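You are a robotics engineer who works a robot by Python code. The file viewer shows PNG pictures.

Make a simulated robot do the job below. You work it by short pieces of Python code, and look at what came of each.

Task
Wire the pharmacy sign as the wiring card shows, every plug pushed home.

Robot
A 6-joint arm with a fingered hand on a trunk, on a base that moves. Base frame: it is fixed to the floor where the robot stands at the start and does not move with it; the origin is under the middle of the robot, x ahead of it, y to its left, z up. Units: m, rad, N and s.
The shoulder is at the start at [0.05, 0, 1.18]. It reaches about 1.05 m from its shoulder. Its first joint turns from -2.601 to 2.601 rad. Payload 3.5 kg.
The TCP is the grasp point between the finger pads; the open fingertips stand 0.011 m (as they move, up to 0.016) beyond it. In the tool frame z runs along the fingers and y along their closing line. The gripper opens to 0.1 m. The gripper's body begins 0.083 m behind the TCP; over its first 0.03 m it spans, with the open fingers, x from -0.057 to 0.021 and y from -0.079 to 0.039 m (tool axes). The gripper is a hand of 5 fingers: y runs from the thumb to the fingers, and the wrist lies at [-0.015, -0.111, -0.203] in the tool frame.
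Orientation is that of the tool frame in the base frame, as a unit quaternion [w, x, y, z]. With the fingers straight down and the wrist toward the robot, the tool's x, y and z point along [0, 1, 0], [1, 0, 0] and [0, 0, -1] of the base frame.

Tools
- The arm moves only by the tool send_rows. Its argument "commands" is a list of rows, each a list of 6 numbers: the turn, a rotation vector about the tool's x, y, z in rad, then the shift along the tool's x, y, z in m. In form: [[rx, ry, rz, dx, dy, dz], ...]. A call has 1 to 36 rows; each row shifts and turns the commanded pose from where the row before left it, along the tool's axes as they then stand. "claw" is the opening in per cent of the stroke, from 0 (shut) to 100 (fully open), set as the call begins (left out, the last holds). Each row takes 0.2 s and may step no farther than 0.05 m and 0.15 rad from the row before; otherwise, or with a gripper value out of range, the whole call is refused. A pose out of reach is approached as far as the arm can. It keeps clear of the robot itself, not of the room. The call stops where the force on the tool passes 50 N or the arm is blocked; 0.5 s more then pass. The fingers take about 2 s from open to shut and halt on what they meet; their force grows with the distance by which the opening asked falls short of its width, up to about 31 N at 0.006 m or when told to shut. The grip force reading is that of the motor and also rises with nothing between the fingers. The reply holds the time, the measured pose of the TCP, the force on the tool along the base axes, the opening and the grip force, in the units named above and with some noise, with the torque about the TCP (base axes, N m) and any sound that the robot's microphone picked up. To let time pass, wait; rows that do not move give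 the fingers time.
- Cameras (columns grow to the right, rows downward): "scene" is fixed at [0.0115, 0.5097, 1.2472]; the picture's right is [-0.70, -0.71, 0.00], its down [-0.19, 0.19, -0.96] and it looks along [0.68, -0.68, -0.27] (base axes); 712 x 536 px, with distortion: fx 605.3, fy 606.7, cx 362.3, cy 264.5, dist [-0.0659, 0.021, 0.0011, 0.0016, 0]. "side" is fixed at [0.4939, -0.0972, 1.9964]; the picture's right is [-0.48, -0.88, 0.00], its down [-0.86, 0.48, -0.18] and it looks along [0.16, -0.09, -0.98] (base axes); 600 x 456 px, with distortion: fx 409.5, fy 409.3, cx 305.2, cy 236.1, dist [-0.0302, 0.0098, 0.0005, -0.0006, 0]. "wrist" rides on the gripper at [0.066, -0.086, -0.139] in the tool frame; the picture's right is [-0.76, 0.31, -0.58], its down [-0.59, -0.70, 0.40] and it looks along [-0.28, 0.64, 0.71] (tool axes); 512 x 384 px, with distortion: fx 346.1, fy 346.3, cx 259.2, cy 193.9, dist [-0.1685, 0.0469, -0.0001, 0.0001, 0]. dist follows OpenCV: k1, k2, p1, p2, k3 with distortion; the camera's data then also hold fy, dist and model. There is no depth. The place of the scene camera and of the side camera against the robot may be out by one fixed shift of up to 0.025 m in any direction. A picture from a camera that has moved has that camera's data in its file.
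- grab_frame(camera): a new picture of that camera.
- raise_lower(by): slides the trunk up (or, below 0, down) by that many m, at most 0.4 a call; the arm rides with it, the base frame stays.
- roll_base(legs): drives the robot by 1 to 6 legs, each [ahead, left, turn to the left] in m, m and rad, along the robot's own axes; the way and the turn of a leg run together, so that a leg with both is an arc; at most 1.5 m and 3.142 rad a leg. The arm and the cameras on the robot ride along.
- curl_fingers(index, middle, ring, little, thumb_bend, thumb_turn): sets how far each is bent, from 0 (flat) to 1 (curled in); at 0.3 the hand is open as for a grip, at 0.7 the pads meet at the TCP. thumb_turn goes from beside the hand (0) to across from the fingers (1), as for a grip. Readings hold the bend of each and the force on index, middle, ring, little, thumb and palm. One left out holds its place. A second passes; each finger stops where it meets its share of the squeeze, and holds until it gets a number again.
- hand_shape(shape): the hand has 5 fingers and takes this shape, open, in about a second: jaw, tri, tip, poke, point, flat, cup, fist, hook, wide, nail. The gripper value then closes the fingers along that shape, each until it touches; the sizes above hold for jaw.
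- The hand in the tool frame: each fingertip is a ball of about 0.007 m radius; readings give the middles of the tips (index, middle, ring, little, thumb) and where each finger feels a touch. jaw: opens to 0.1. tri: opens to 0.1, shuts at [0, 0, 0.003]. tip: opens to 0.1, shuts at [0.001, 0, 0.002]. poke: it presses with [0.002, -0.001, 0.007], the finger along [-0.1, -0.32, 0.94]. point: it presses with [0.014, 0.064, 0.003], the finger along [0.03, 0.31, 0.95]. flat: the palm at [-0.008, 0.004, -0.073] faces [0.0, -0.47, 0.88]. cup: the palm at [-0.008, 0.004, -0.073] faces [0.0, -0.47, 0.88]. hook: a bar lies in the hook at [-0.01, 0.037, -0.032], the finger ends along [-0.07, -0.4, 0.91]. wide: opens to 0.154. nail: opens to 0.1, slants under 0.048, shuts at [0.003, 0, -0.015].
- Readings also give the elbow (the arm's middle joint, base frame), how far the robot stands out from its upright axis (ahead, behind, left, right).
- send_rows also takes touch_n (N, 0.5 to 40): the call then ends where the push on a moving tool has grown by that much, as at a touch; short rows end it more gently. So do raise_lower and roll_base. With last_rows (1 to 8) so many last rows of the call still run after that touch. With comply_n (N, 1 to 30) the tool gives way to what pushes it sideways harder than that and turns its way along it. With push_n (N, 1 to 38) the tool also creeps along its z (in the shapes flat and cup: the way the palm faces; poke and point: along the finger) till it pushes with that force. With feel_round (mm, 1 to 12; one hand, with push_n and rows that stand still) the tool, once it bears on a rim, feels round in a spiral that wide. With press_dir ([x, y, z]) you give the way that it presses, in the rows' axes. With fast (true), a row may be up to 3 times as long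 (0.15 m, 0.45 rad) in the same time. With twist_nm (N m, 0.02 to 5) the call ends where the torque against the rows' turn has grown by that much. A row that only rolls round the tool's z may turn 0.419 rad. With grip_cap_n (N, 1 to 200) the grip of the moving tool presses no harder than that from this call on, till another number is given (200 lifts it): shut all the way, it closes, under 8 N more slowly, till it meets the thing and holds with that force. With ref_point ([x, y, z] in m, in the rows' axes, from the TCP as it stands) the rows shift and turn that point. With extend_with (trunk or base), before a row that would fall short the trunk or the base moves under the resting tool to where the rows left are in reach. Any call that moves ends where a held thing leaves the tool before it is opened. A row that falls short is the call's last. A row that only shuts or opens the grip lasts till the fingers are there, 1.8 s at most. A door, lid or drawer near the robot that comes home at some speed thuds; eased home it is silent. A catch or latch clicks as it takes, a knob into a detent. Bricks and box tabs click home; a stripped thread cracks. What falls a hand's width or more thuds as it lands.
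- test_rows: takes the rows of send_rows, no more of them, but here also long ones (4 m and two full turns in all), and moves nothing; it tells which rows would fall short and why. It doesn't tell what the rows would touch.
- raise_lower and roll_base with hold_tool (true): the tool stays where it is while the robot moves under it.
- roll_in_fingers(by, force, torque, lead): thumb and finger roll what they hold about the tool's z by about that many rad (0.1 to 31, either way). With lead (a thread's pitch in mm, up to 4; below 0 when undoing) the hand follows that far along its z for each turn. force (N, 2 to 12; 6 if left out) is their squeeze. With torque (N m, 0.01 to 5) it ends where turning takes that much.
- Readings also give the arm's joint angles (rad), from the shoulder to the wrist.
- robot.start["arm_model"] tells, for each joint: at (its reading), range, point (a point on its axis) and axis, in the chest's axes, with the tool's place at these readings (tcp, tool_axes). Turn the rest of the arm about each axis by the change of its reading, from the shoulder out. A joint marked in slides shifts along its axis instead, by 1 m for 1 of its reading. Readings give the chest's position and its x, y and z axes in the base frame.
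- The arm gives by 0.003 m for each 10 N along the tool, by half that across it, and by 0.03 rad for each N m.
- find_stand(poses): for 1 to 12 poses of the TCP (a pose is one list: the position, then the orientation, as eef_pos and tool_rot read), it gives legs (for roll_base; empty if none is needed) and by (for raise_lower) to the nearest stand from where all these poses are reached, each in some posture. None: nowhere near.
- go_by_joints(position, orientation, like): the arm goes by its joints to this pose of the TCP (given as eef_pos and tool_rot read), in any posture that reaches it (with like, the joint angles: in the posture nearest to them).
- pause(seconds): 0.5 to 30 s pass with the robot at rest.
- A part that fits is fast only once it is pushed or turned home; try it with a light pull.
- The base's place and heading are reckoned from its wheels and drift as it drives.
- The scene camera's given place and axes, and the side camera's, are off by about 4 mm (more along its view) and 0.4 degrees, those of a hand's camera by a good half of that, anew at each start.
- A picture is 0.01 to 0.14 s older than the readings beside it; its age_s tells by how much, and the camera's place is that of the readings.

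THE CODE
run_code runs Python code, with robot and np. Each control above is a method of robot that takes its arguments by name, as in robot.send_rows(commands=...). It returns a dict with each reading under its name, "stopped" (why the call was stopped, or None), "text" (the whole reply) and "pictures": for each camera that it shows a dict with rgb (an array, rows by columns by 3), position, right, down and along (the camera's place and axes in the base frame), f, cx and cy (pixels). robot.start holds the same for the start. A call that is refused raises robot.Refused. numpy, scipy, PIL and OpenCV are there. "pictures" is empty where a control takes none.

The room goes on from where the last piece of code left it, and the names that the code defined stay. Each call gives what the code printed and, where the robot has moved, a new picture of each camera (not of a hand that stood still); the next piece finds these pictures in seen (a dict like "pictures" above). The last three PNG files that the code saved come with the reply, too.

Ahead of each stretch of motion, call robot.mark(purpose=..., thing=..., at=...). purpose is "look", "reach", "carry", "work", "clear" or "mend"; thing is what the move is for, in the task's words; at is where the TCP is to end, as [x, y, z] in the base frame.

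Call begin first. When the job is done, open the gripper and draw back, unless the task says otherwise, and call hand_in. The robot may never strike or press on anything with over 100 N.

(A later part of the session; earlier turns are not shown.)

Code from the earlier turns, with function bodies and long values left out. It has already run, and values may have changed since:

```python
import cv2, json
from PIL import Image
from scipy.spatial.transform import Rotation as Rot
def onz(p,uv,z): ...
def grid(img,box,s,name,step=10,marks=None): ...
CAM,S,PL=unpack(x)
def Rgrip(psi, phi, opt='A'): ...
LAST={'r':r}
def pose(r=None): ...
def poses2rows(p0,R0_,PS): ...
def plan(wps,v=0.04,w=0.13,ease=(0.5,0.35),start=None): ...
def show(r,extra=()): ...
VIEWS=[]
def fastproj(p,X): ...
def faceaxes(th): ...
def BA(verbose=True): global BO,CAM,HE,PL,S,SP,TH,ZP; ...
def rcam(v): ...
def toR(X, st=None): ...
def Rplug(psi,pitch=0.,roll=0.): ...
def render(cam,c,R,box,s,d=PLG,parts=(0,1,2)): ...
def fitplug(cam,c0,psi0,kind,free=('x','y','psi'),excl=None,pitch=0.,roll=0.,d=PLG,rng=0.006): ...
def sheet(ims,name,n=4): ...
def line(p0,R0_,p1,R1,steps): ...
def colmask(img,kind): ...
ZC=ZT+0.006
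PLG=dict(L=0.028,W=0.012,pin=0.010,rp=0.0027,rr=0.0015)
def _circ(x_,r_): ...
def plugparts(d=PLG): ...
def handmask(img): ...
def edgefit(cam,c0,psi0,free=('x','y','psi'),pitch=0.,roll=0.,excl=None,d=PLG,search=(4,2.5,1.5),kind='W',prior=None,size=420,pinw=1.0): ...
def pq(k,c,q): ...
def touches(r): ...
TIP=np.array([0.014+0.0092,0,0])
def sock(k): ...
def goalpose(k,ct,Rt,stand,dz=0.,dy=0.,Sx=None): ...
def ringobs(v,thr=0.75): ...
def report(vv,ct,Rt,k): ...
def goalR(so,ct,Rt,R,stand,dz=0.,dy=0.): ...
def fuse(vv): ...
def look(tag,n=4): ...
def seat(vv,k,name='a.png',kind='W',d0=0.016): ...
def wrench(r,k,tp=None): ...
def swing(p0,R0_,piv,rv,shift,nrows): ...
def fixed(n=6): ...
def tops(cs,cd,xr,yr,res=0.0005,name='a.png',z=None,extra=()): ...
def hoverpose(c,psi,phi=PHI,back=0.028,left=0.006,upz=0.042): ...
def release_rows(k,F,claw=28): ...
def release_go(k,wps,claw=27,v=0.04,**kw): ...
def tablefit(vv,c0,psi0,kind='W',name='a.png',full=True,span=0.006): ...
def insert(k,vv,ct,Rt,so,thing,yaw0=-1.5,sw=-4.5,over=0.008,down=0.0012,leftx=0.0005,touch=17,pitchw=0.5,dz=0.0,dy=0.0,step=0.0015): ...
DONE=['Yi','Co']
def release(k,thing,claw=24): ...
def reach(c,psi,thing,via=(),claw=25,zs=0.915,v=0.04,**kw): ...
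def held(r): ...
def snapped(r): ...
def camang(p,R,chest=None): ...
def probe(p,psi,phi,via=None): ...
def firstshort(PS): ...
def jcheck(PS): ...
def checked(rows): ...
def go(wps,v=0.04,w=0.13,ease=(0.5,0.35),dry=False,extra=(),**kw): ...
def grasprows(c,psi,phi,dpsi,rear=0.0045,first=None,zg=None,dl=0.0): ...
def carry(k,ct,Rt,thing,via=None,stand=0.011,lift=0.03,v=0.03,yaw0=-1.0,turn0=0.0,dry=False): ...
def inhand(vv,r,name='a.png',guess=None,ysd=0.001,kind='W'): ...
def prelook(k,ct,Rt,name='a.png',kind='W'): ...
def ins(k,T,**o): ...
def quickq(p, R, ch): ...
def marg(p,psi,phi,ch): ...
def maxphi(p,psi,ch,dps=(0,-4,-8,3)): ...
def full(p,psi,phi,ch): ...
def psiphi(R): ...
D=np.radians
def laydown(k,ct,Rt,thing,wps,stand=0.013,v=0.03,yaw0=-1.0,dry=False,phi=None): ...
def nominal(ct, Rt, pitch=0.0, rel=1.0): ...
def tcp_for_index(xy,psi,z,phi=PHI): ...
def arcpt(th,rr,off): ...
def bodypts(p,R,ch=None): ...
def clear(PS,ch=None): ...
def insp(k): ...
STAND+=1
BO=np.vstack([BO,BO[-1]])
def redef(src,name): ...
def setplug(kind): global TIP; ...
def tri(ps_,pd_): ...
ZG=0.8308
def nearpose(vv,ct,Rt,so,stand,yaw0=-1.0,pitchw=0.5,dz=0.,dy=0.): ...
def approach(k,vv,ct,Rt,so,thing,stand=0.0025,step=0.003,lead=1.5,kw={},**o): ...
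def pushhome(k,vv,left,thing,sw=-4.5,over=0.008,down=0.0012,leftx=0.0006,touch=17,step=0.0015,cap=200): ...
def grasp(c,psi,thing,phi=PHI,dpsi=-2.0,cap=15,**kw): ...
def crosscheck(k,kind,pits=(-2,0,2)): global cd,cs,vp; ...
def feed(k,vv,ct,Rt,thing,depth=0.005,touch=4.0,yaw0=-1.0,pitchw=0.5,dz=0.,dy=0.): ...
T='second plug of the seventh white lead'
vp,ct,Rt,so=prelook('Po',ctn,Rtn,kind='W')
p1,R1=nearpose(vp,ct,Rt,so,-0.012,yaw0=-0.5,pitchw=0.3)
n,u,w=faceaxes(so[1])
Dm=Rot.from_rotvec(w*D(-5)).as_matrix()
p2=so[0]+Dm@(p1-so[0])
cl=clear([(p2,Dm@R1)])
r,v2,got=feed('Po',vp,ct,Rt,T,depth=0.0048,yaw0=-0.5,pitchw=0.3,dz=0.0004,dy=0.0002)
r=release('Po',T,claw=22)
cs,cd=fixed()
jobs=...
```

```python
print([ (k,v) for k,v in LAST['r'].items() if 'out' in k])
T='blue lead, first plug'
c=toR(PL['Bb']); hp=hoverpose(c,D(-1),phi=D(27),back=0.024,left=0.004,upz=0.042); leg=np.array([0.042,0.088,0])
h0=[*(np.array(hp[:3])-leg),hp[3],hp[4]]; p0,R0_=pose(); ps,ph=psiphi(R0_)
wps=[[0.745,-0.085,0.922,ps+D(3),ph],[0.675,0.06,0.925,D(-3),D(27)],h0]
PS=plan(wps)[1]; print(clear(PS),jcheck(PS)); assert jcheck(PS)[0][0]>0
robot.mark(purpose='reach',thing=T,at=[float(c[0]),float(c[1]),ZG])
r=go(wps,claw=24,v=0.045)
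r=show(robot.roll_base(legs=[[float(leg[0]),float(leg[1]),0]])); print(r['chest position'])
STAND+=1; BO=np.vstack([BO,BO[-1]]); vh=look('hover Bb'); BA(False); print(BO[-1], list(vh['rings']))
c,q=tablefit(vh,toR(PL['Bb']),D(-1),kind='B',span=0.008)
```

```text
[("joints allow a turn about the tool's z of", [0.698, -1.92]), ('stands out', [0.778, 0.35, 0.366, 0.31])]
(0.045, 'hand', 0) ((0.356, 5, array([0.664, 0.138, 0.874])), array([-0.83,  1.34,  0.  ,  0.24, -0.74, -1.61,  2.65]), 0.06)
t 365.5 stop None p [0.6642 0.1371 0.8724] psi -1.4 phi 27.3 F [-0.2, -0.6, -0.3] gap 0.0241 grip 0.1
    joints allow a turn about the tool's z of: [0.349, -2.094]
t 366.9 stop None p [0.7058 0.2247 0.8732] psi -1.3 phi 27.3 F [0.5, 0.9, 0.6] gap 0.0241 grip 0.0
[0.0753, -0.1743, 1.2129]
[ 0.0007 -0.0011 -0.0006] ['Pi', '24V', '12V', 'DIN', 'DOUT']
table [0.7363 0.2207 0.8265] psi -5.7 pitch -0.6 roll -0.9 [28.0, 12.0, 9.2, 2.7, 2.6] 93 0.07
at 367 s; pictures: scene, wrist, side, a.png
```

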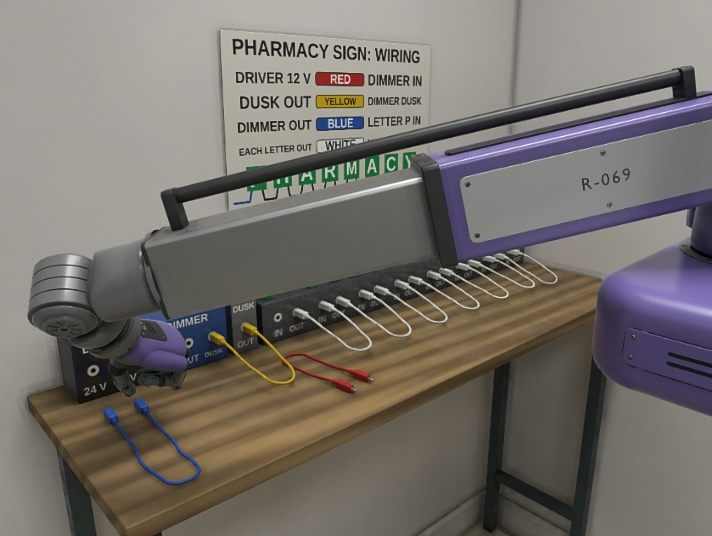

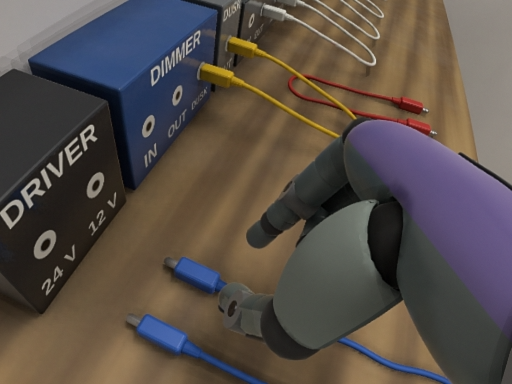

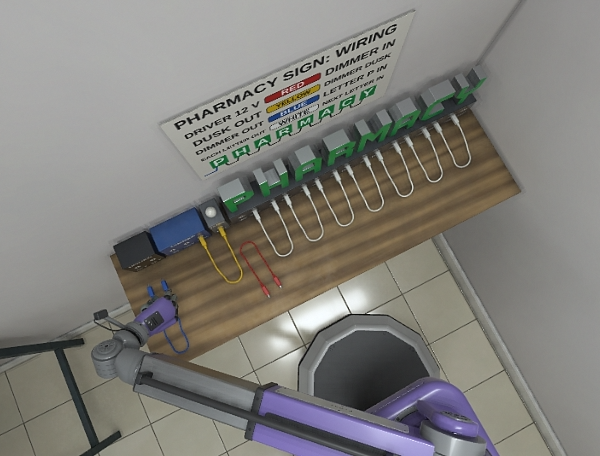

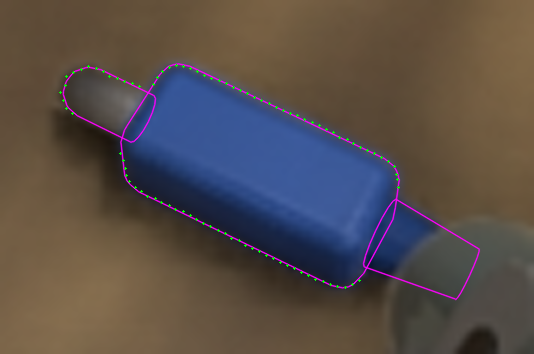

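```python
r=grasp(c,q['psi'],T,phi=D(27),dpsi=-1.5,rear=0.003)
vg=look('closed',4); ct,Rt,im=inhand(vg,r,kind='B')
```

```text
t 368.2 stop None p [0.73   0.2235 0.8315] psi -7.0 phi 26.9 F [-0.6, 0.3, 3.8] gap 0.0241 grip 0.0
    finger forces: [0.1, 0.0, 0.0, 0.0, 4.1, 0.0]
    touch: [-, -, -, -, [-0.0044, -0.0204, 0.0118]]
    joints allow a turn about the tool's z of: [0.349, -2.269]
aimed [0.7311 0.2228 0.8308]
t 370.4 stop None p [0.7306 0.2233 0.8316] psi -7.0 phi 26.9 F [0.1, -1.3, 2.8] gap 0.014 grip 10.1
    mean force: [-0.29, 1.41, 4.11]
    finger forces: [7.0, 0.0, 0.0, 0.0, 9.9, 0.1]
    fingertips: [[0.0012, 0.0152, 0.0029], [-0.0081, -0.0144, -0.0377], [-0.0227, -0.0182, -0.0484], [-0.0316, -0.0186, -0.0558], [0.0016, -0.007, 0.0023]]
    touch: [[0.0005, 0.0101, 0.0028], -, -, -, [0.0001, -0.0041, 0.0049]]
    joints allow a turn about the tool's z of: [0.349, -2.269]
held [0.7366 0.2184 0.8252] psi -6.5 pitch 0.7 roll 2.0 [28.0, 12.0, 9.2, 2.7, 2.6] 84 0.02
   rel yaw 0.6 pinch in plug [-3.5  0.6  3.7]
at 370 s; pictures: scene, wrist, side, a.png
```

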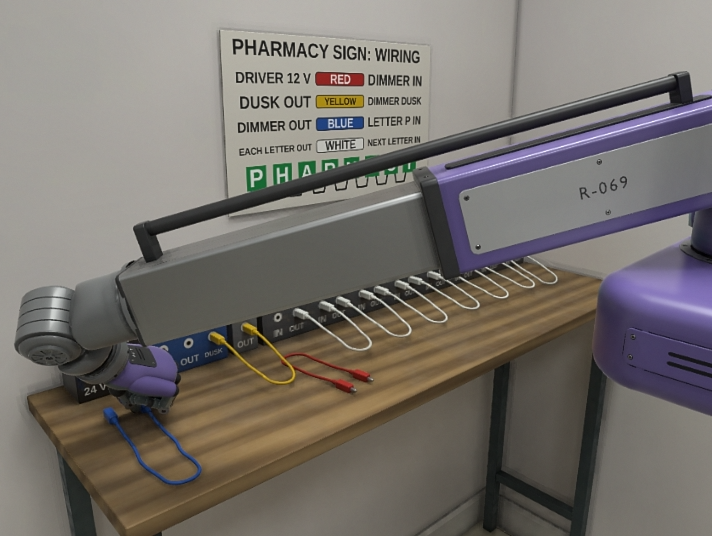

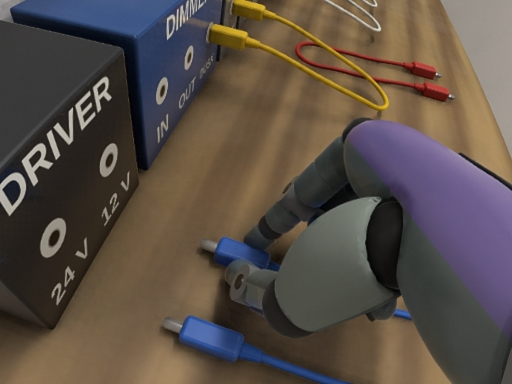

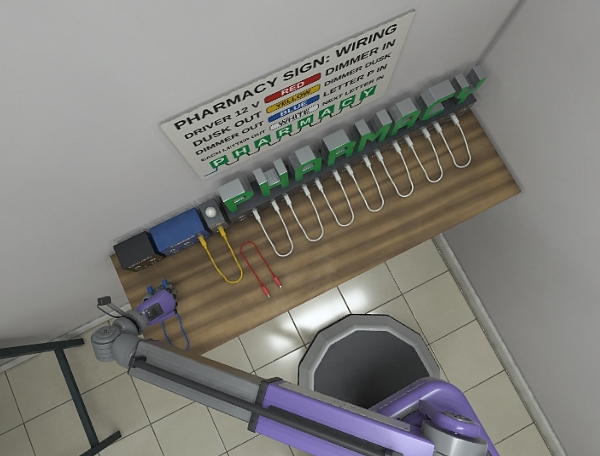

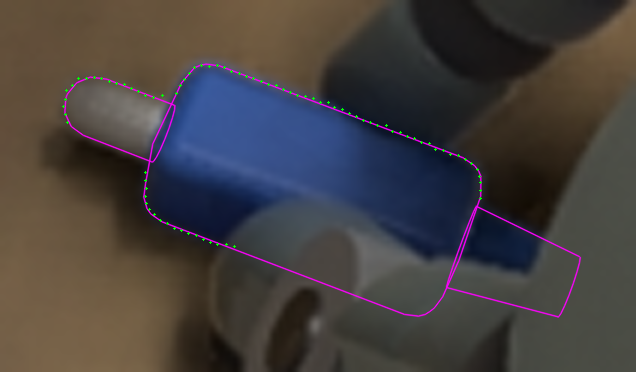

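```python
ctn,Rtn=nominal(ct,Rt,rel=-1)
so=sock('DOUT'); pg,psg,phg=goalpose('DOUT',ctn,Rtn,0.011); p0,R0_=pose(); ps,ph=psiphi(R0_); phg=D(26); psg+=D(-1)
pg=goalR(so,ctn,Rtn,Rgrip(psg,phg),0.011); n,u,w=faceaxes(so[1])
wps=[[*(p0+[-0.003,-0.004,0.05]),ps,ph],[0.705,0.135,0.905,psg,ph],[*(pg-n*0.04+w*0.012+u*0.006),psg,phg],[*pg,psg,phg]]
PS=plan(wps)[1]; print(pg,clear(PS),jcheck(PS)); assert jcheck(PS)[0][0]>0
robot.mark(purpose='carry',thing=T,at=[float(a) for a in pg])
r=go(wps,v=0.03,w=0.12,ease=(0.25,0.25),extra=('fingertips','finger forces','touch'),claw=0,grip_cap_n=17)
vp,ct,Rt,so=prelook('DOUT',ctn,Rtn,kind='B')
```

```text
[0.7638 0.1106 0.8718] (0.0408, 'hand', 6) ((0.293, 5, array([0.729, 0.219, 0.854])), array([-0.64,  1.33,  0.  ,  0.21, -0.76, -1.5 ,  2.53]), 0.05)
t 372.8 stop None p [0.7641 0.1117 0.8706] psi -2.3 phi 26.2 F [-0.3, 0.2, 0.2] gap 0.0155 grip 7.5
    finger forces: [6.6, 0.0, 0.1, 0.0, 6.7, 0.1]
    fingertips: [[0.0005, 0.0144, 0.0028], [-0.0079, -0.0146, -0.0498], [-0.0229, -0.0186, -0.0555], [-0.0313, -0.0171, -0.0613], [0.0022, -0.0085, 0.0029]]
    touch: [[0.0011, 0.0101, 0.0031], -, -, -, [0.0019, -0.0017, 0.0031]]
    joints allow a turn about the tool's z of: [0.698, -1.92]
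held [0.7702 0.1071 0.8638] psi -5.1 pitch -2.4 roll -4.2 [28.0, 12.0, 9.2, 2.7, 2.6] 82 0.15
   rel yaw -2.9 pinch in plug [-3.5  0.2  4.6]
socket seen - model [0.2 1.9 0. ]
tip - socket: ahead -10.3 left -4.1 up -2.1 mm; axis yaw -2.8 pitch -2.4
at 373 s; pictures: scene, wrist, side, a.png
```

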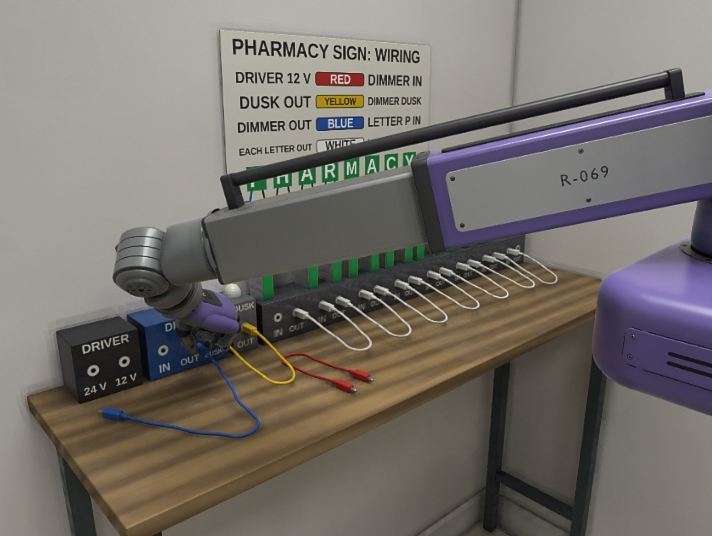

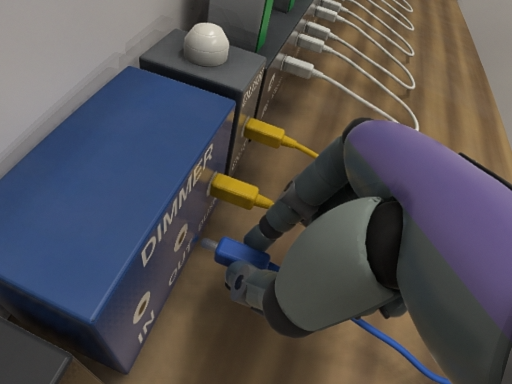

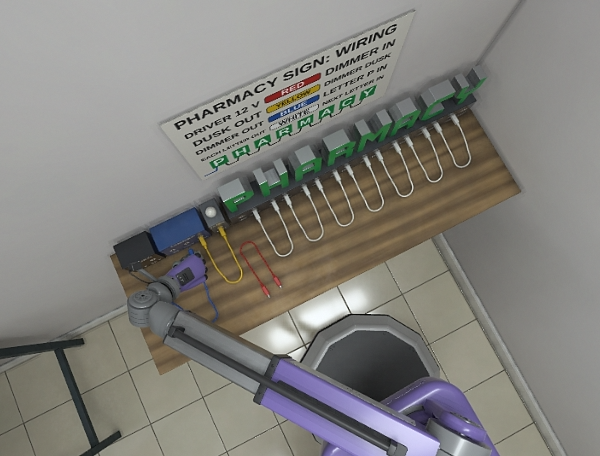

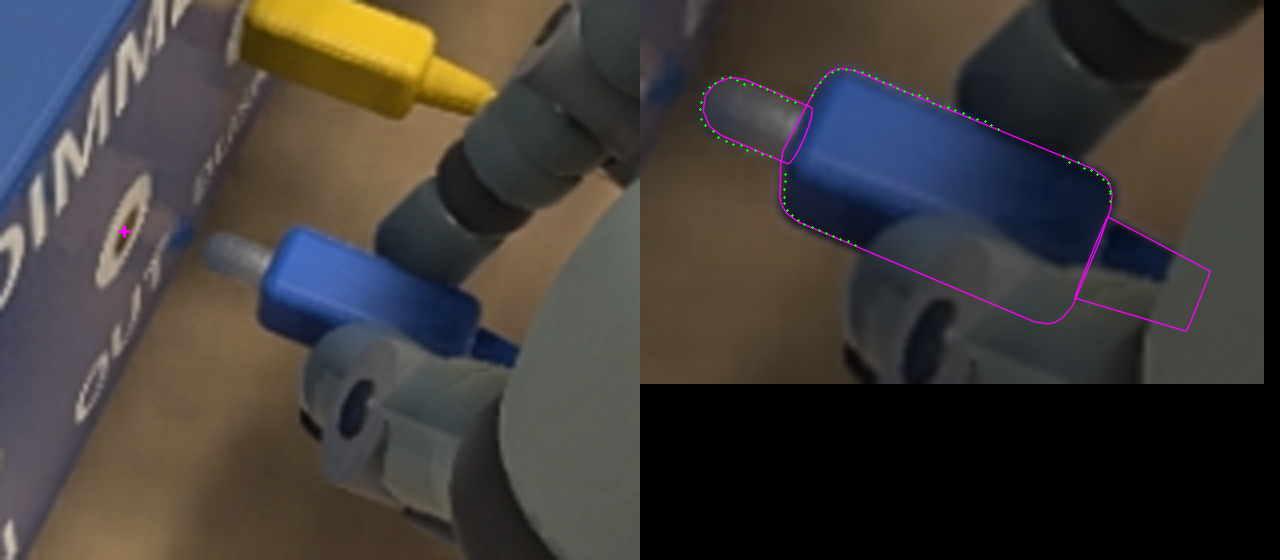

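```python
print(list(vp['rings'])); BA(False); print(BO[-1]); cc=crosscheck('DOUT','B'); so=report(vp,*cc[0],'DOUT')
cam=rcam(vp); print({k:((onz(cam,vp['rings'][k],sock(k)[0][2])[0]-sock(k)[0])*1000).round(1) for k in vp['rings']})
big=np.ascontiguousarray(cv2.resize(vp['rgb'][205:335,120:220],None,fx=7,fy=7,interpolation=cv2.INTER_CUBIC))
for k in vp['rings']:
    cv2.drawMarker(big,tuple(((vp['rings'][k]-[120,205]+.5)*7).astype(int).tolist()),(255,0,255),cv2.MARKER_CROSS,11,1)
    s,th=sock(k); n,u,w=faceaxes(th); s=onz(cam,vp['rings'][k],s[2])[0]; an=np.linspace(0,2*np.pi,40)
    for rr in (0.008,0.0033): cv2.polylines(big,[((fastproj(cam,s+rr*(np.outer(np.cos(an),u)+np.outer(np.sin(an),w)))-[120,205]+.5)*7).astype(np.int32)],True,(0,255,0),1)
Image.fromarray(big).save('a.png')
```

```text
['Pi', 'DIN', 'DOUT']
[ 0.0003 -0.0023 -0.0008]
-2 yaw -2.1 roll -4.2 tip [-10.4  -4.1  -2.1] 80 0.118 [0.7701 0.1069 0.8636]
0 yaw -1.2 roll -4.3 tip [-10.3  -3.7  -1.3] 81 0.154 [0.7701 0.1069 0.8636]
2 yaw 0.2 roll -4.2 tip [-10.3  -3.1  -0.5] 81 0.099 [0.7701 0.1069 0.8636]
socket seen - model [0.  0.7 0. ]
tip - socket: ahead -10.3 left -3.7 up -1.3 mm; axis yaw -1.2 pitch -0.0
{'Pi': array([0.1, 0.6, 0. ]), 'DIN': array([0. , 0.7, 0. ]), 'DOUT': array([0. , 0.7, 0. ])}
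at 373 s; pictures: c.png, a.png
```

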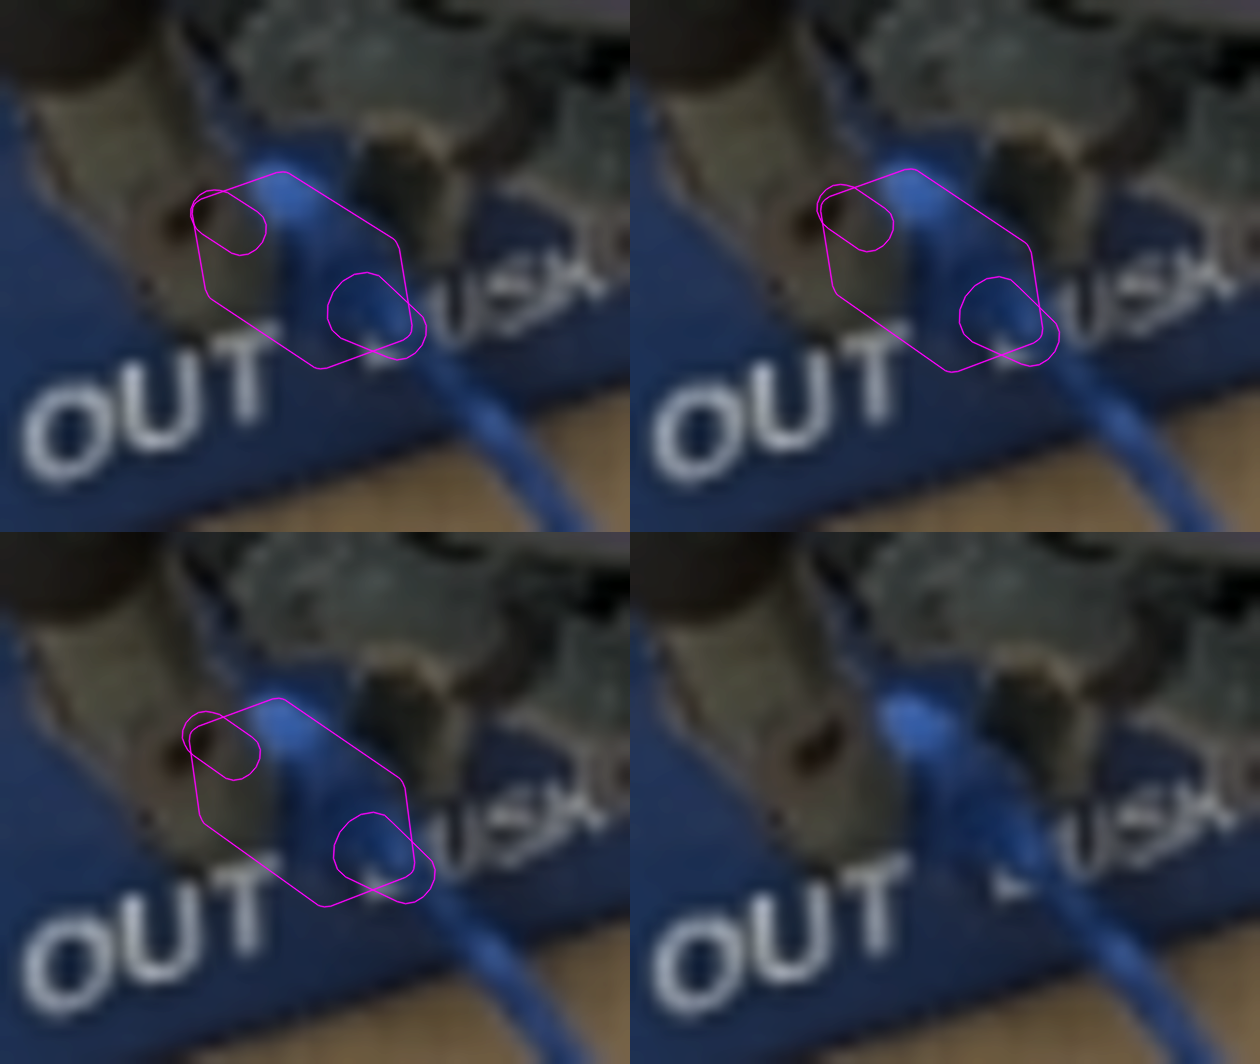

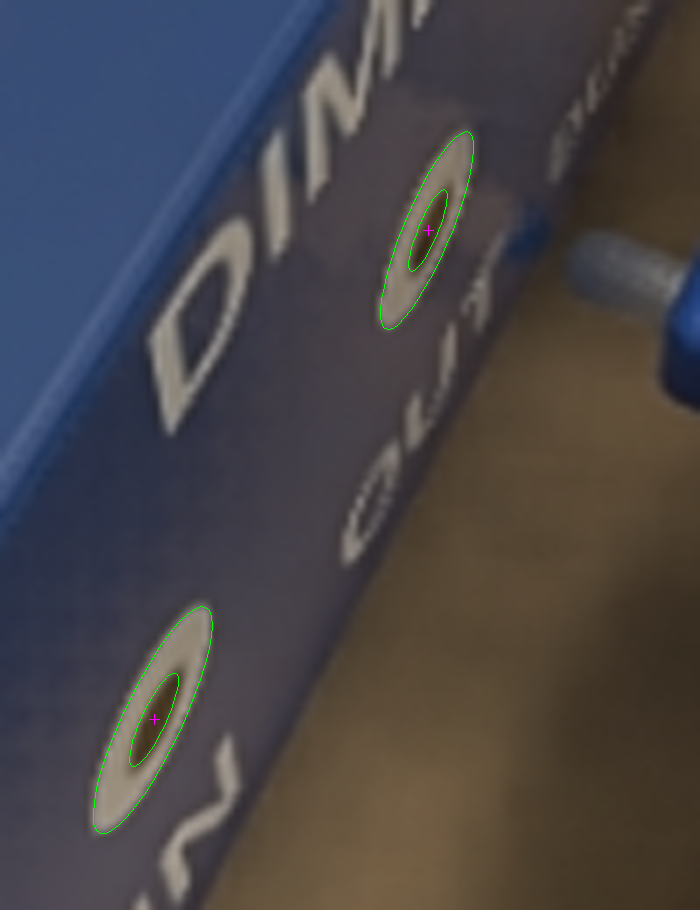

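```python
ct,Rt=cc[0]
r,v2,got=feed('DOUT',vp,ct,Rt,T,depth=0.0048,yaw0=-1,pitchw=0.0,dz=-0.0003,dy=-0.0001)
if got>0.0026 and abs(r['ft_force'][0])<4.5: r=pushhome('DOUT',v2,PLG['pin']-got,T,sw=-5,over=0.0075)
else: grid(v2['rgb'],(170,200,290,300),6,'b.png')
```

```text
socket seen - model [0.  0.7 0. ]
tip - socket: ahead -10.3 left -3.7 up -1.3 mm; axis yaw -1.2 pitch -0.0
t 375.1 stop None p [0.7785 0.1128 0.8732] psi -2.4 phi 26.2 F [-3.1, -0.4, 0.3] gap 0.0086 grip 16.5
    finger forces: [10.7, 0.0, 0.0, 0.1, 10.2, 0.0]
    fingertips: [[0.0005, 0.0144, 0.0028], [-0.0079, -0.0146, -0.0498], [-0.0229, -0.0186, -0.0555], [-0.0313, -0.0171, -0.0613], [0.0022, -0.0085, 0.0029]]
    touch: [[0.0006, 0.0088, 0.0031], -, -, -, [0.0024, -0.0034, 0.0036]]
    joints allow a turn about the tool's z of: [0.698, -1.92]
depth 3.8 F [-3.1, -0.4, 0.3]
t 377.4 stop None p [0.7885 0.1145 0.8734] psi -7.3 phi 26.0 F [-15.1, -0.1, 3.2] gap 0.009 grip 31.3
    finger forces: [26.9, 0.0, 0.0, 0.0, 26.8, 0.0]
    fingertips: [[-0.0001, 0.0163, 0.0031], [-0.0079, -0.0146, -0.0498], [-0.0229, -0.0186, -0.0555], [-0.0313, -0.0171, -0.0613], [-0.0047, -0.0016, -0.0005]]
    touch: [[-0.001, 0.0144, 0.0027], -, -, -, [-0.0027, 0.0025, 0.0009]]
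    joints allow a turn about the tool's z of: [0.524, -1.92]
on tool: F(n,left,up) [-15.1  -0.7   3.2] M at mouth [-0.046 -0.071 -0.121]
at 377 s; pictures: scene, wrist, side, b.png
```

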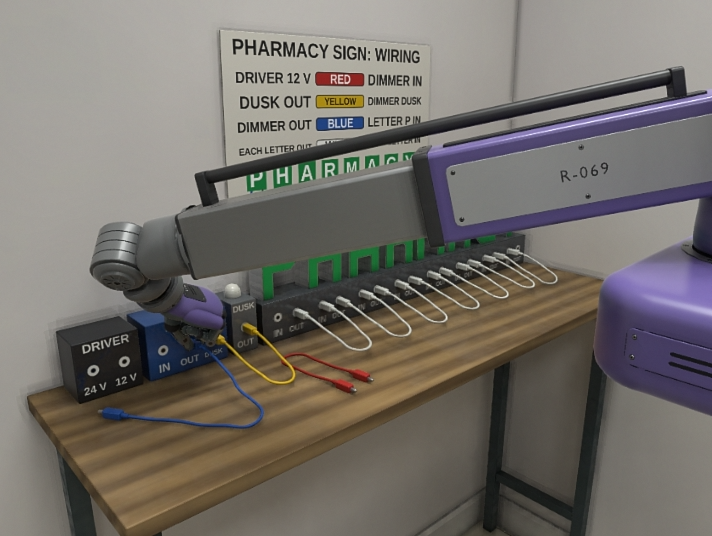

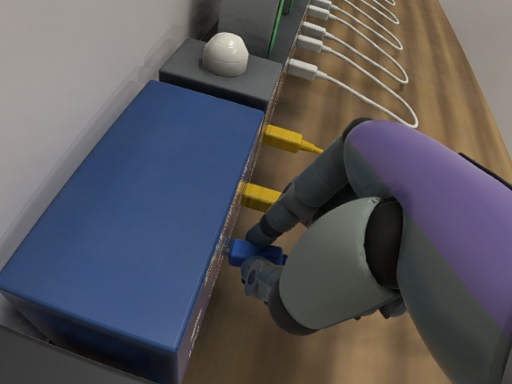

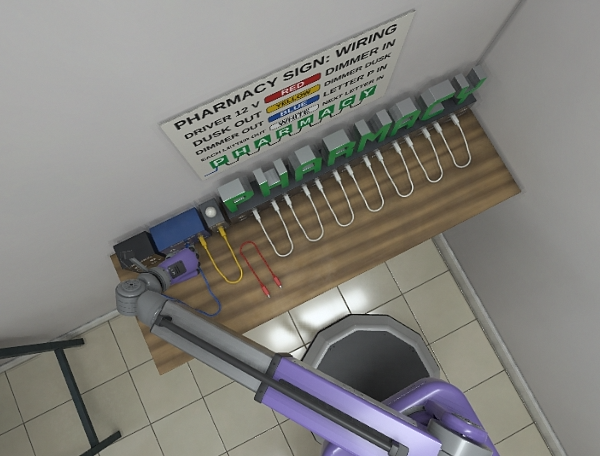

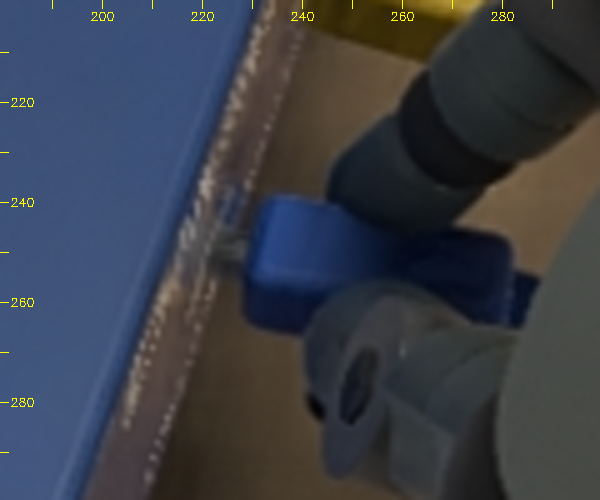

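```python
vv=VIEWS[-1]; cam=rcam(vv); ex=handmask(vv['rgb']); s,th=sock('DOUT'); s=s+[0,0.0007,0]; n,u,w=faceaxes(th); best=None
for y0 in (4,8,12):
  for p0_ in (-3,2):
    c0=s-Rplug(th+D(y0),D(p0_))[:,0]*0.0175
    c1,q1,im=edgefit(cam,c0,th+D(y0),pitch=D(p0_),free=('x','y','psi'),excl=ex,search=(4,2.5),pinw=0.0,kind='B')
    c1,q1,im=edgefit(cam,c1,q1['psi'],pitch=D(p0_),free=('x','y','z','psi','pitch','roll'),excl=ex,search=(3,2,1.5),pinw=0.0,kind='B',size=600,prior=lambda c,R,q:np.array([(c[2]+R[2,0]*0.019-s[2])/0.0005,q['roll']/0.2]))
    d=c1+q1['R']@TIP-s; print((np.array([d@n,-d@u,d[2]])*1000).round(1),'yaw %.1f pitch %.1f'%(np.degrees(q1['psi']-th),np.degrees(q1['pitch'])),q1['n'],round(q1['err'],2))
    if best is None or q1['n']/(q1['err']+.15)>best[0]: best=(q1['n']/(q1['err']+.15),im)
Image.fromarray(best[1]).save('a.png')
```

```text
[ 5.3 -2.3 -1.2] yaw -5.3 pitch -15.7 69 0.13
[ 5.9 -2.  -0.7] yaw -1.0 pitch -9.1 69 0.11
[ 6.2 -1.6 -0.2] yaw 3.8 pitch -1.8 72 0.07
[ 6.  -2.  -0.6] yaw -0.0 pitch -7.5 69 0.09
[ 6.  -2.  -0.7] yaw -0.6 pitch -8.4 69 0.09
[ 5.9 -2.  -0.7] yaw -0.9 pitch -9.2 68 0.11
at 377 s; pictures: a.png
```

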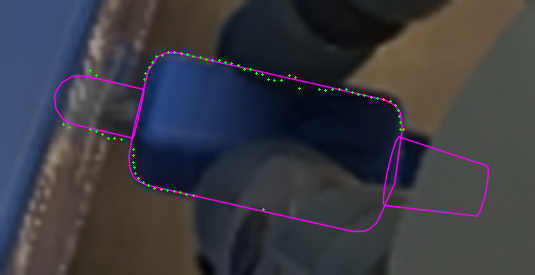

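```python
p0,R0_=vv['pose']
PS=swing(p0,R0_,s,w*D(-6)+u*D(2.0),n*0.001-u*0.0008-w*0.0006,5); p1,R1=PS[-1]
PS+=[(p1+n*0.001*i,R1) for i in (1,2)]
print(np.degrees(psiphi(R1)),(p1-p0)*1000,jcheck(PS),clear(PS))
robot.mark(purpose='mend',thing=T,at=[float(a) for a in PS[-1][0]])
r=show(robot.send_rows(commands=poses2rows(p0,R0_,PS),touch_n=7),('fingertips','finger forces','touch')); wrench(r,'DOUT')
if snapped(r): DONE.append('DOUT')
vs_=look('in DOUT'); grid(vs_['rgb'],(180,200,300,300),5,'b.png')
```

```text
[-13.3119  27.9221] [ 1.4979  2.3669 -1.1416] ((0.328, 2, array([0.792, 0.118, 0.873])), array([-0.63,  1.34,  0.  ,  0.27, -0.74, -1.61,  2.67]), 0.02) (0.0058, 'hand', 6)
t 379.2 stop None p [0.7935 0.1168 0.8715] psi -13.4 phi 28.1 F [-8.6, -0.2, 0.7] gap 0.0088 grip 30.9
    finger forces: [28.0, 0.0, 0.0, 0.0, 26.6, 0.1]
    fingertips: [[0.0005, 0.0168, 0.0029], [-0.0091, -0.0159, -0.0491], [-0.0229, -0.0186, -0.0555], [-0.0313, -0.0171, -0.0613], [-0.0043, -0.0011, -0.0002]]
    touch: [[0.0005, 0.0142, 0.0027], -, -, -, [-0.0023, 0.0024, -0.0001]]
    joints allow a turn about the tool's z of: [0.349, -2.094]
    heard: snap
on tool: F(n,left,up) [-8.6 -0.5  0.7] M at mouth [ 0.009 -0.029  0.007]
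at 379 s; pictures: scene, wrist, side, b.png
```

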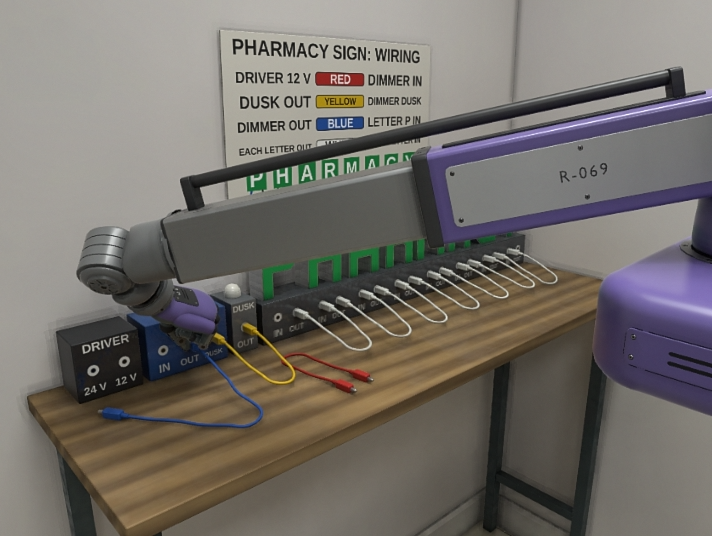

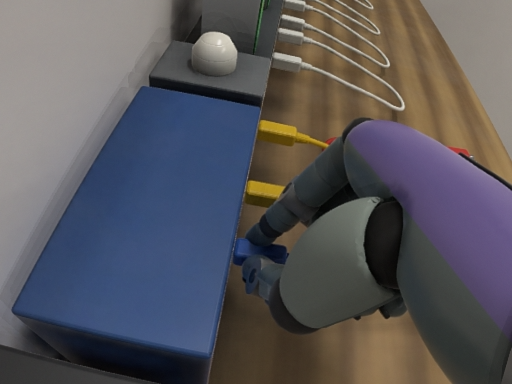

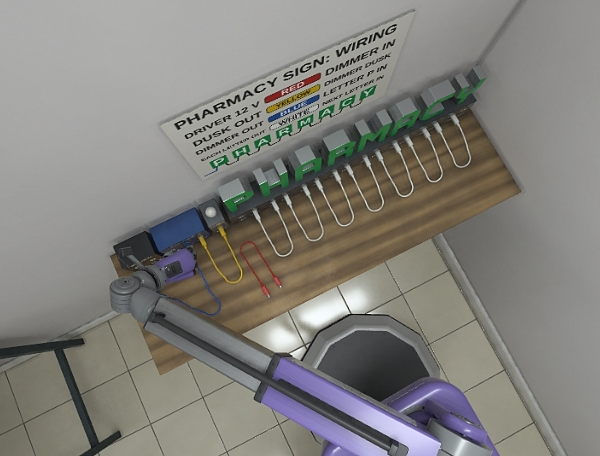

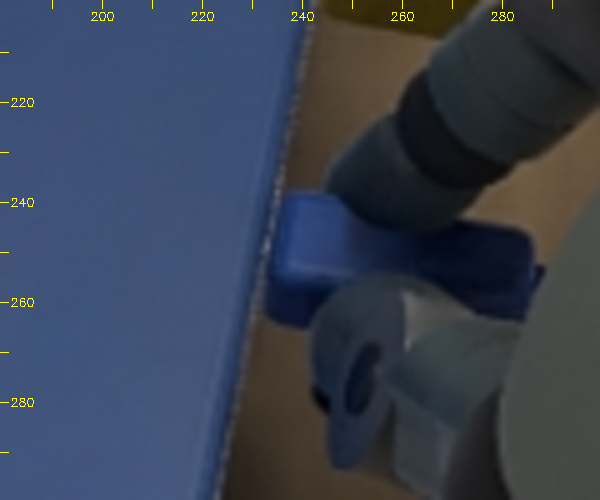

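```python
r=release('DOUT',T,claw=22); print(DONE)
cs,cd=fixed(); tops(cs,cd,(0.52,0.80),(0.32,-0.14))
ch=np.array(LAST['r']['chest position']); c=toR(PL['Ra'])
c1,q1,im=fitplug(cd,c,D(183),'R',rng=0.008); print(c1,np.degrees(q1['psi']))
c2,q2,im=fitplug(cs,c,D(183),'R',rng=0.008); print(c2,np.degrees(q2['psi']))
for ps_ in (182,178,175,172):
    print(ps_,[(ph,full([0.596,-0.021,0.83],ps_,ph,ch)[1]) for ph in (24,22,20,18)],[(ph,full([0.62,-0.024,0.872],ps_,ph,ch)[1]) for ph in (22,20,18)])
```

```text
t 380.7 stop None p [0.7851 0.1125 0.8861] psi -12.9 phi 28.3 F [1.1, 0.0, 0.1] gap 0.028 grip 0.0
    finger forces: [0.0, 0.0, 0.0, 0.0, 0.0, 0.1]
    joints allow a turn about the tool's z of: [0.349, -2.094]
['Yi', 'Co', 'Ci', 'A2o', 'A2i', 'Mo', 'Mi', 'Ro', 'Ri', 'A1o', 'A1i', 'Ho', 'KOUT', 'DDUSK', 'Hi', 'Po', 'DOUT']
[ 0.5896 -0.0196  0.8279] 183.0810358380131
[ 0.5891 -0.0189  0.8279] 187.08841528450793
182 [(24, 37), (22, 39), (20, 41), (18, 43)] [(22, 35), (20, 36), (18, 38)]
178 [(24, 39), (22, 41), (20, 42), (18, 44)] [(22, 37), (20, 38), (18, 40)]
175 [(24, 41), (22, 42), (20, 44), (18, 46)] [(22, 38), (20, 40), (18, 42)]
172 [(24, 42), (22, 44), (20, 46), (18, 47)] [(22, 40), (20, 42), (18, 43)]
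at 381 s; pictures: scene, wrist, side, a.png
```

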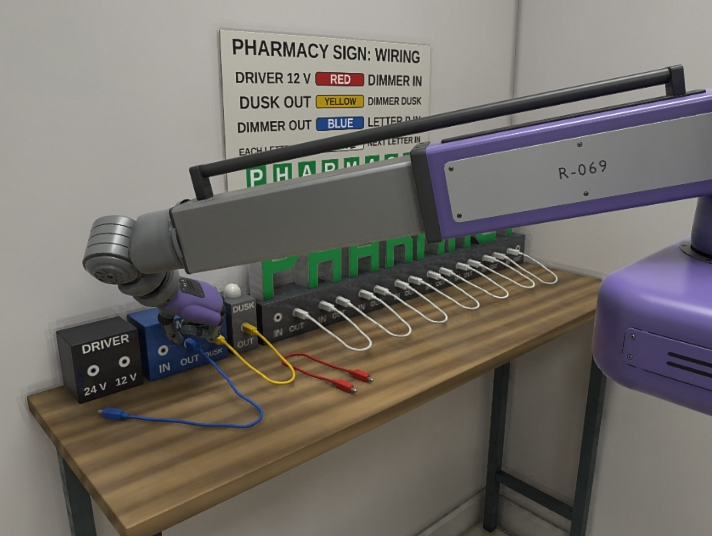

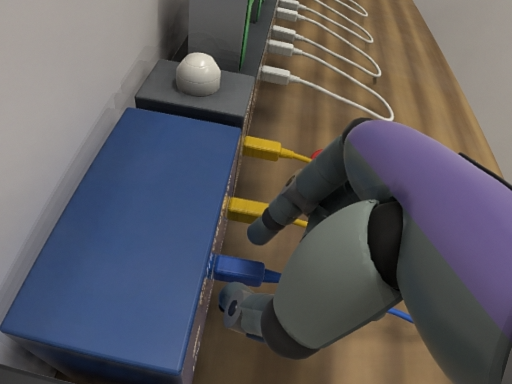

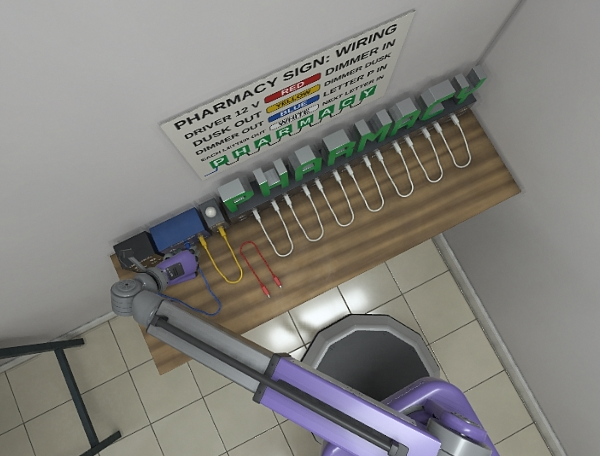

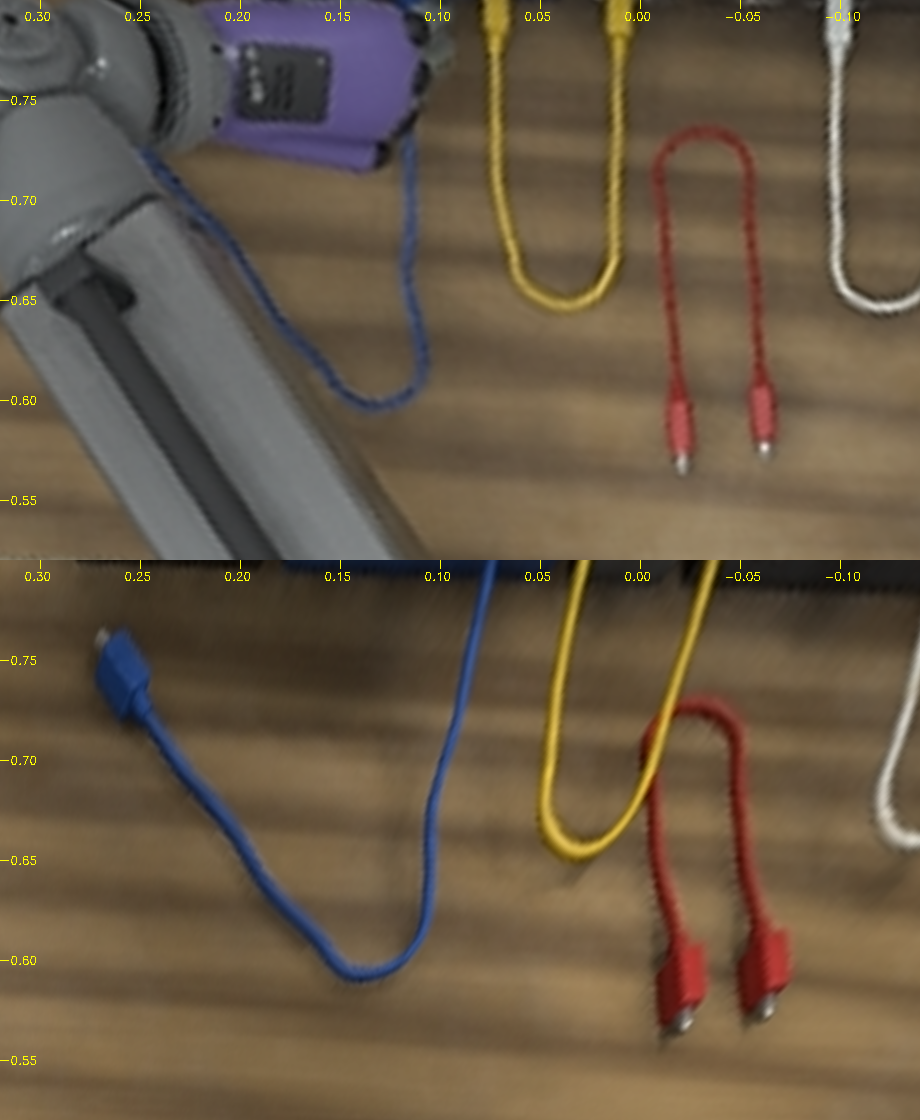

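```python
T='red lead, first plug'
c=np.array([0.5893,-0.0193,ZC]); p0,R0_=pose(); ps,ph=psiphi(R0_)
hp=hoverpose(c,D(168),phi=D(19),back=0.022,left=0.002,upz=0.036)
wps=[[0.76,0.112,0.92,ps+D(8),ph],[0.71,0.085,0.93,D(80),D(24)],[0.64,-0.005,0.905,D(150),D(20)],hp]
PS=plan(wps)[1]; print(np.round(hp,3),clear(PS),full(hp[:3],168,19,ch)); go(wps,dry=True); assert jcheck(PS)[0][0]>0.02
robot.mark(purpose='reach',thing=T,at=[float(c[0]),float(c[1]),ZG])
r=go(wps,claw=25,w=0.14)
vh=look('hover Ra'); c,q=tablefit(vh,c,D(184),kind='R',span=0.008)
```

```text
[ 0.616 -0.027  0.868  2.932  0.332] (0.0397, 'hand', 0) (array([-0.04,  1.29,  0.  ,  0.09,  0.71, -1.46, -1.35]), 45)
26 rows ((0.081, 2, array([0.695, 0.064, 0.923])), array([-0.04,  1.29,  0.  ,  0.09,  0.71, -1.46, -1.35]), 0.29)
every row is in reach
t 386.2 stop None p [ 0.6158 -0.0273  0.8687] psi 167.5 phi 19.2 F [0.1, 0.9, -1.0] gap 0.0263 grip 0.1
    joints allow a turn about the tool's z of: [1.047, 0.0]
table [ 0.5878 -0.0211  0.8267] psi 183.5 pitch -0.2 roll -3.4 [28.0, 12.0, 9.2, 2.7, 2.6] 101 0.06
at 386 s; pictures: scene, wrist, side, a.png
```

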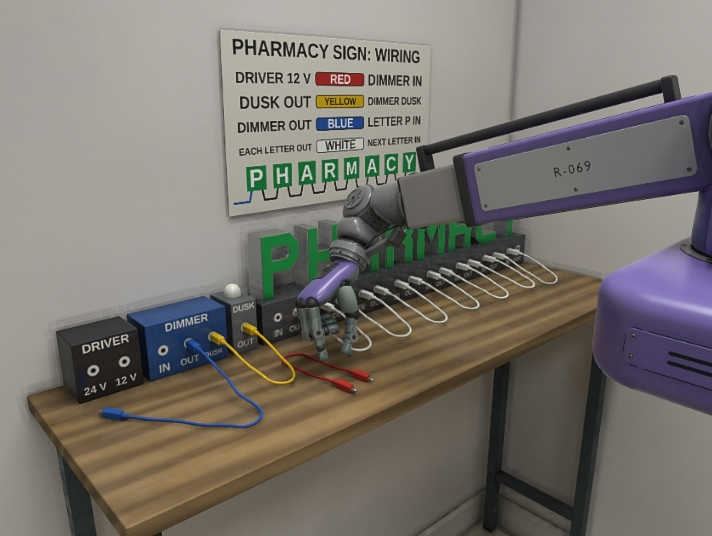

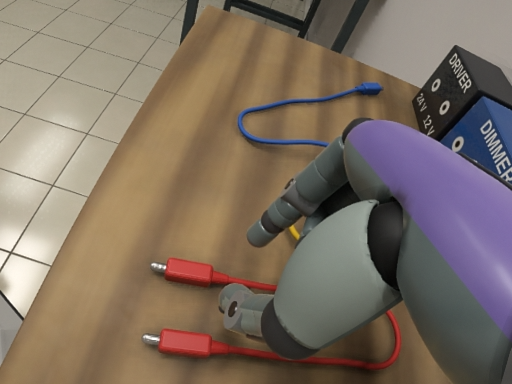

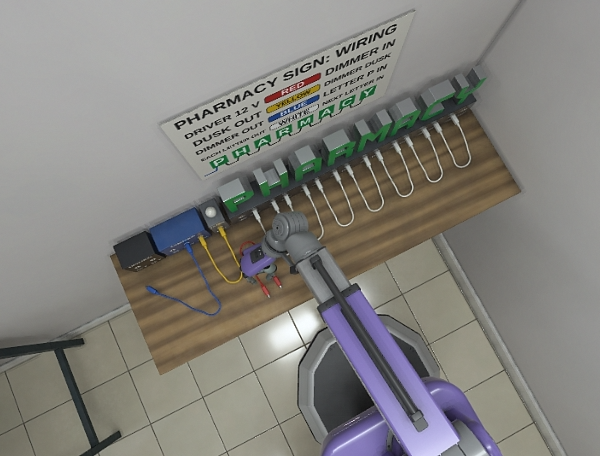

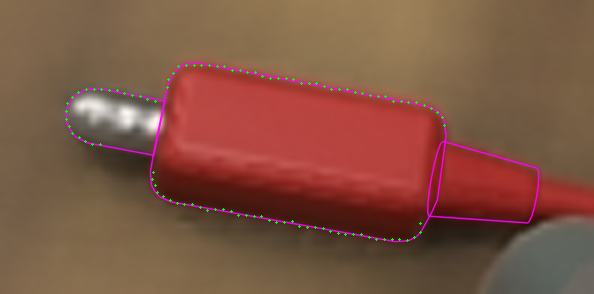

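```python
for dp,ph_ in ((-4,20),(-5,20),(-6,20),(-5,21)):
    rows,PS,t=grasprows(c,q['psi'],D(ph_),dp,rear=0.003,first=4); print(dp,ph_,jcheck(PS)[0],round(camang(*PS[-1])[0],1),robot.test_rows(commands=rows)['text'].split('\n')[0])
r=grasp(c,q['psi'],T,phi=D(20),dpsi=-6,rear=0.003,first=4)
vg=look('closed',4); ct,Rt,im=inhand(vg,r,kind='R')
```

```text
-4 20 (0.039, 6, array([ 0.593, -0.022,  0.831])) 41.7 every row is in reach
-5 20 (0.047, 6, array([ 0.593, -0.022,  0.831])) 42.2 every row is in reach
-6 20 (0.055, 6, array([ 0.593, -0.022,  0.831])) 42.7 every row is in reach
-5 21 (0.032, 6, array([ 0.593, -0.022,  0.831])) 41.3 every row is in reach
t 387.5 stop None p [ 0.5925 -0.0219  0.8327] psi 177.6 phi 20.2 F [0.8, -1.1, 2.2] gap 0.0265 grip 0.1
    finger forces: [0.1, 0.1, 0.1, 0.0, 2.6, 0.1]
    touch: [-, -, -, -, [-0.0061, -0.021, 0.0105]]
    joints allow a turn about the tool's z of: [1.047, -0.873]
aimed [ 0.5927 -0.0225  0.8308]
t 389.2 stop None p [ 0.591  -0.0214  0.8312] psi 177.8 phi 20.2 F [0.1, 0.1, 1.8] gap 0.0136 grip 14.7
    mean force: [0.27, -0.93, 3.01]
    finger forces: [12.1, 0.1, 0.0, 0.1, 13.7, 0.0]
    fingertips: [[0.0007, 0.0131, 0.0027], [-0.0076, -0.0126, -0.0344], [-0.0237, -0.018, -0.0436], [-0.0313, -0.0171, -0.0519], [0.0011, -0.0084, 0.0019]]
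    touch: [[0.0018, 0.0095, 0.0035], -, -, -, [0.0013, -0.0036, 0.0043]]
    joints allow a turn about the tool's z of: [1.047, -0.873]
held [ 0.5873 -0.019   0.8254] psi 181.1 pitch 0.5 roll -0.8 [28.0, 12.0, 9.2, 2.7, 2.6] 86 0.12
   rel yaw 3.4 pinch in plug [-2.8  0.1  3.9]
at 389 s; pictures: scene, wrist, side, a.png
```

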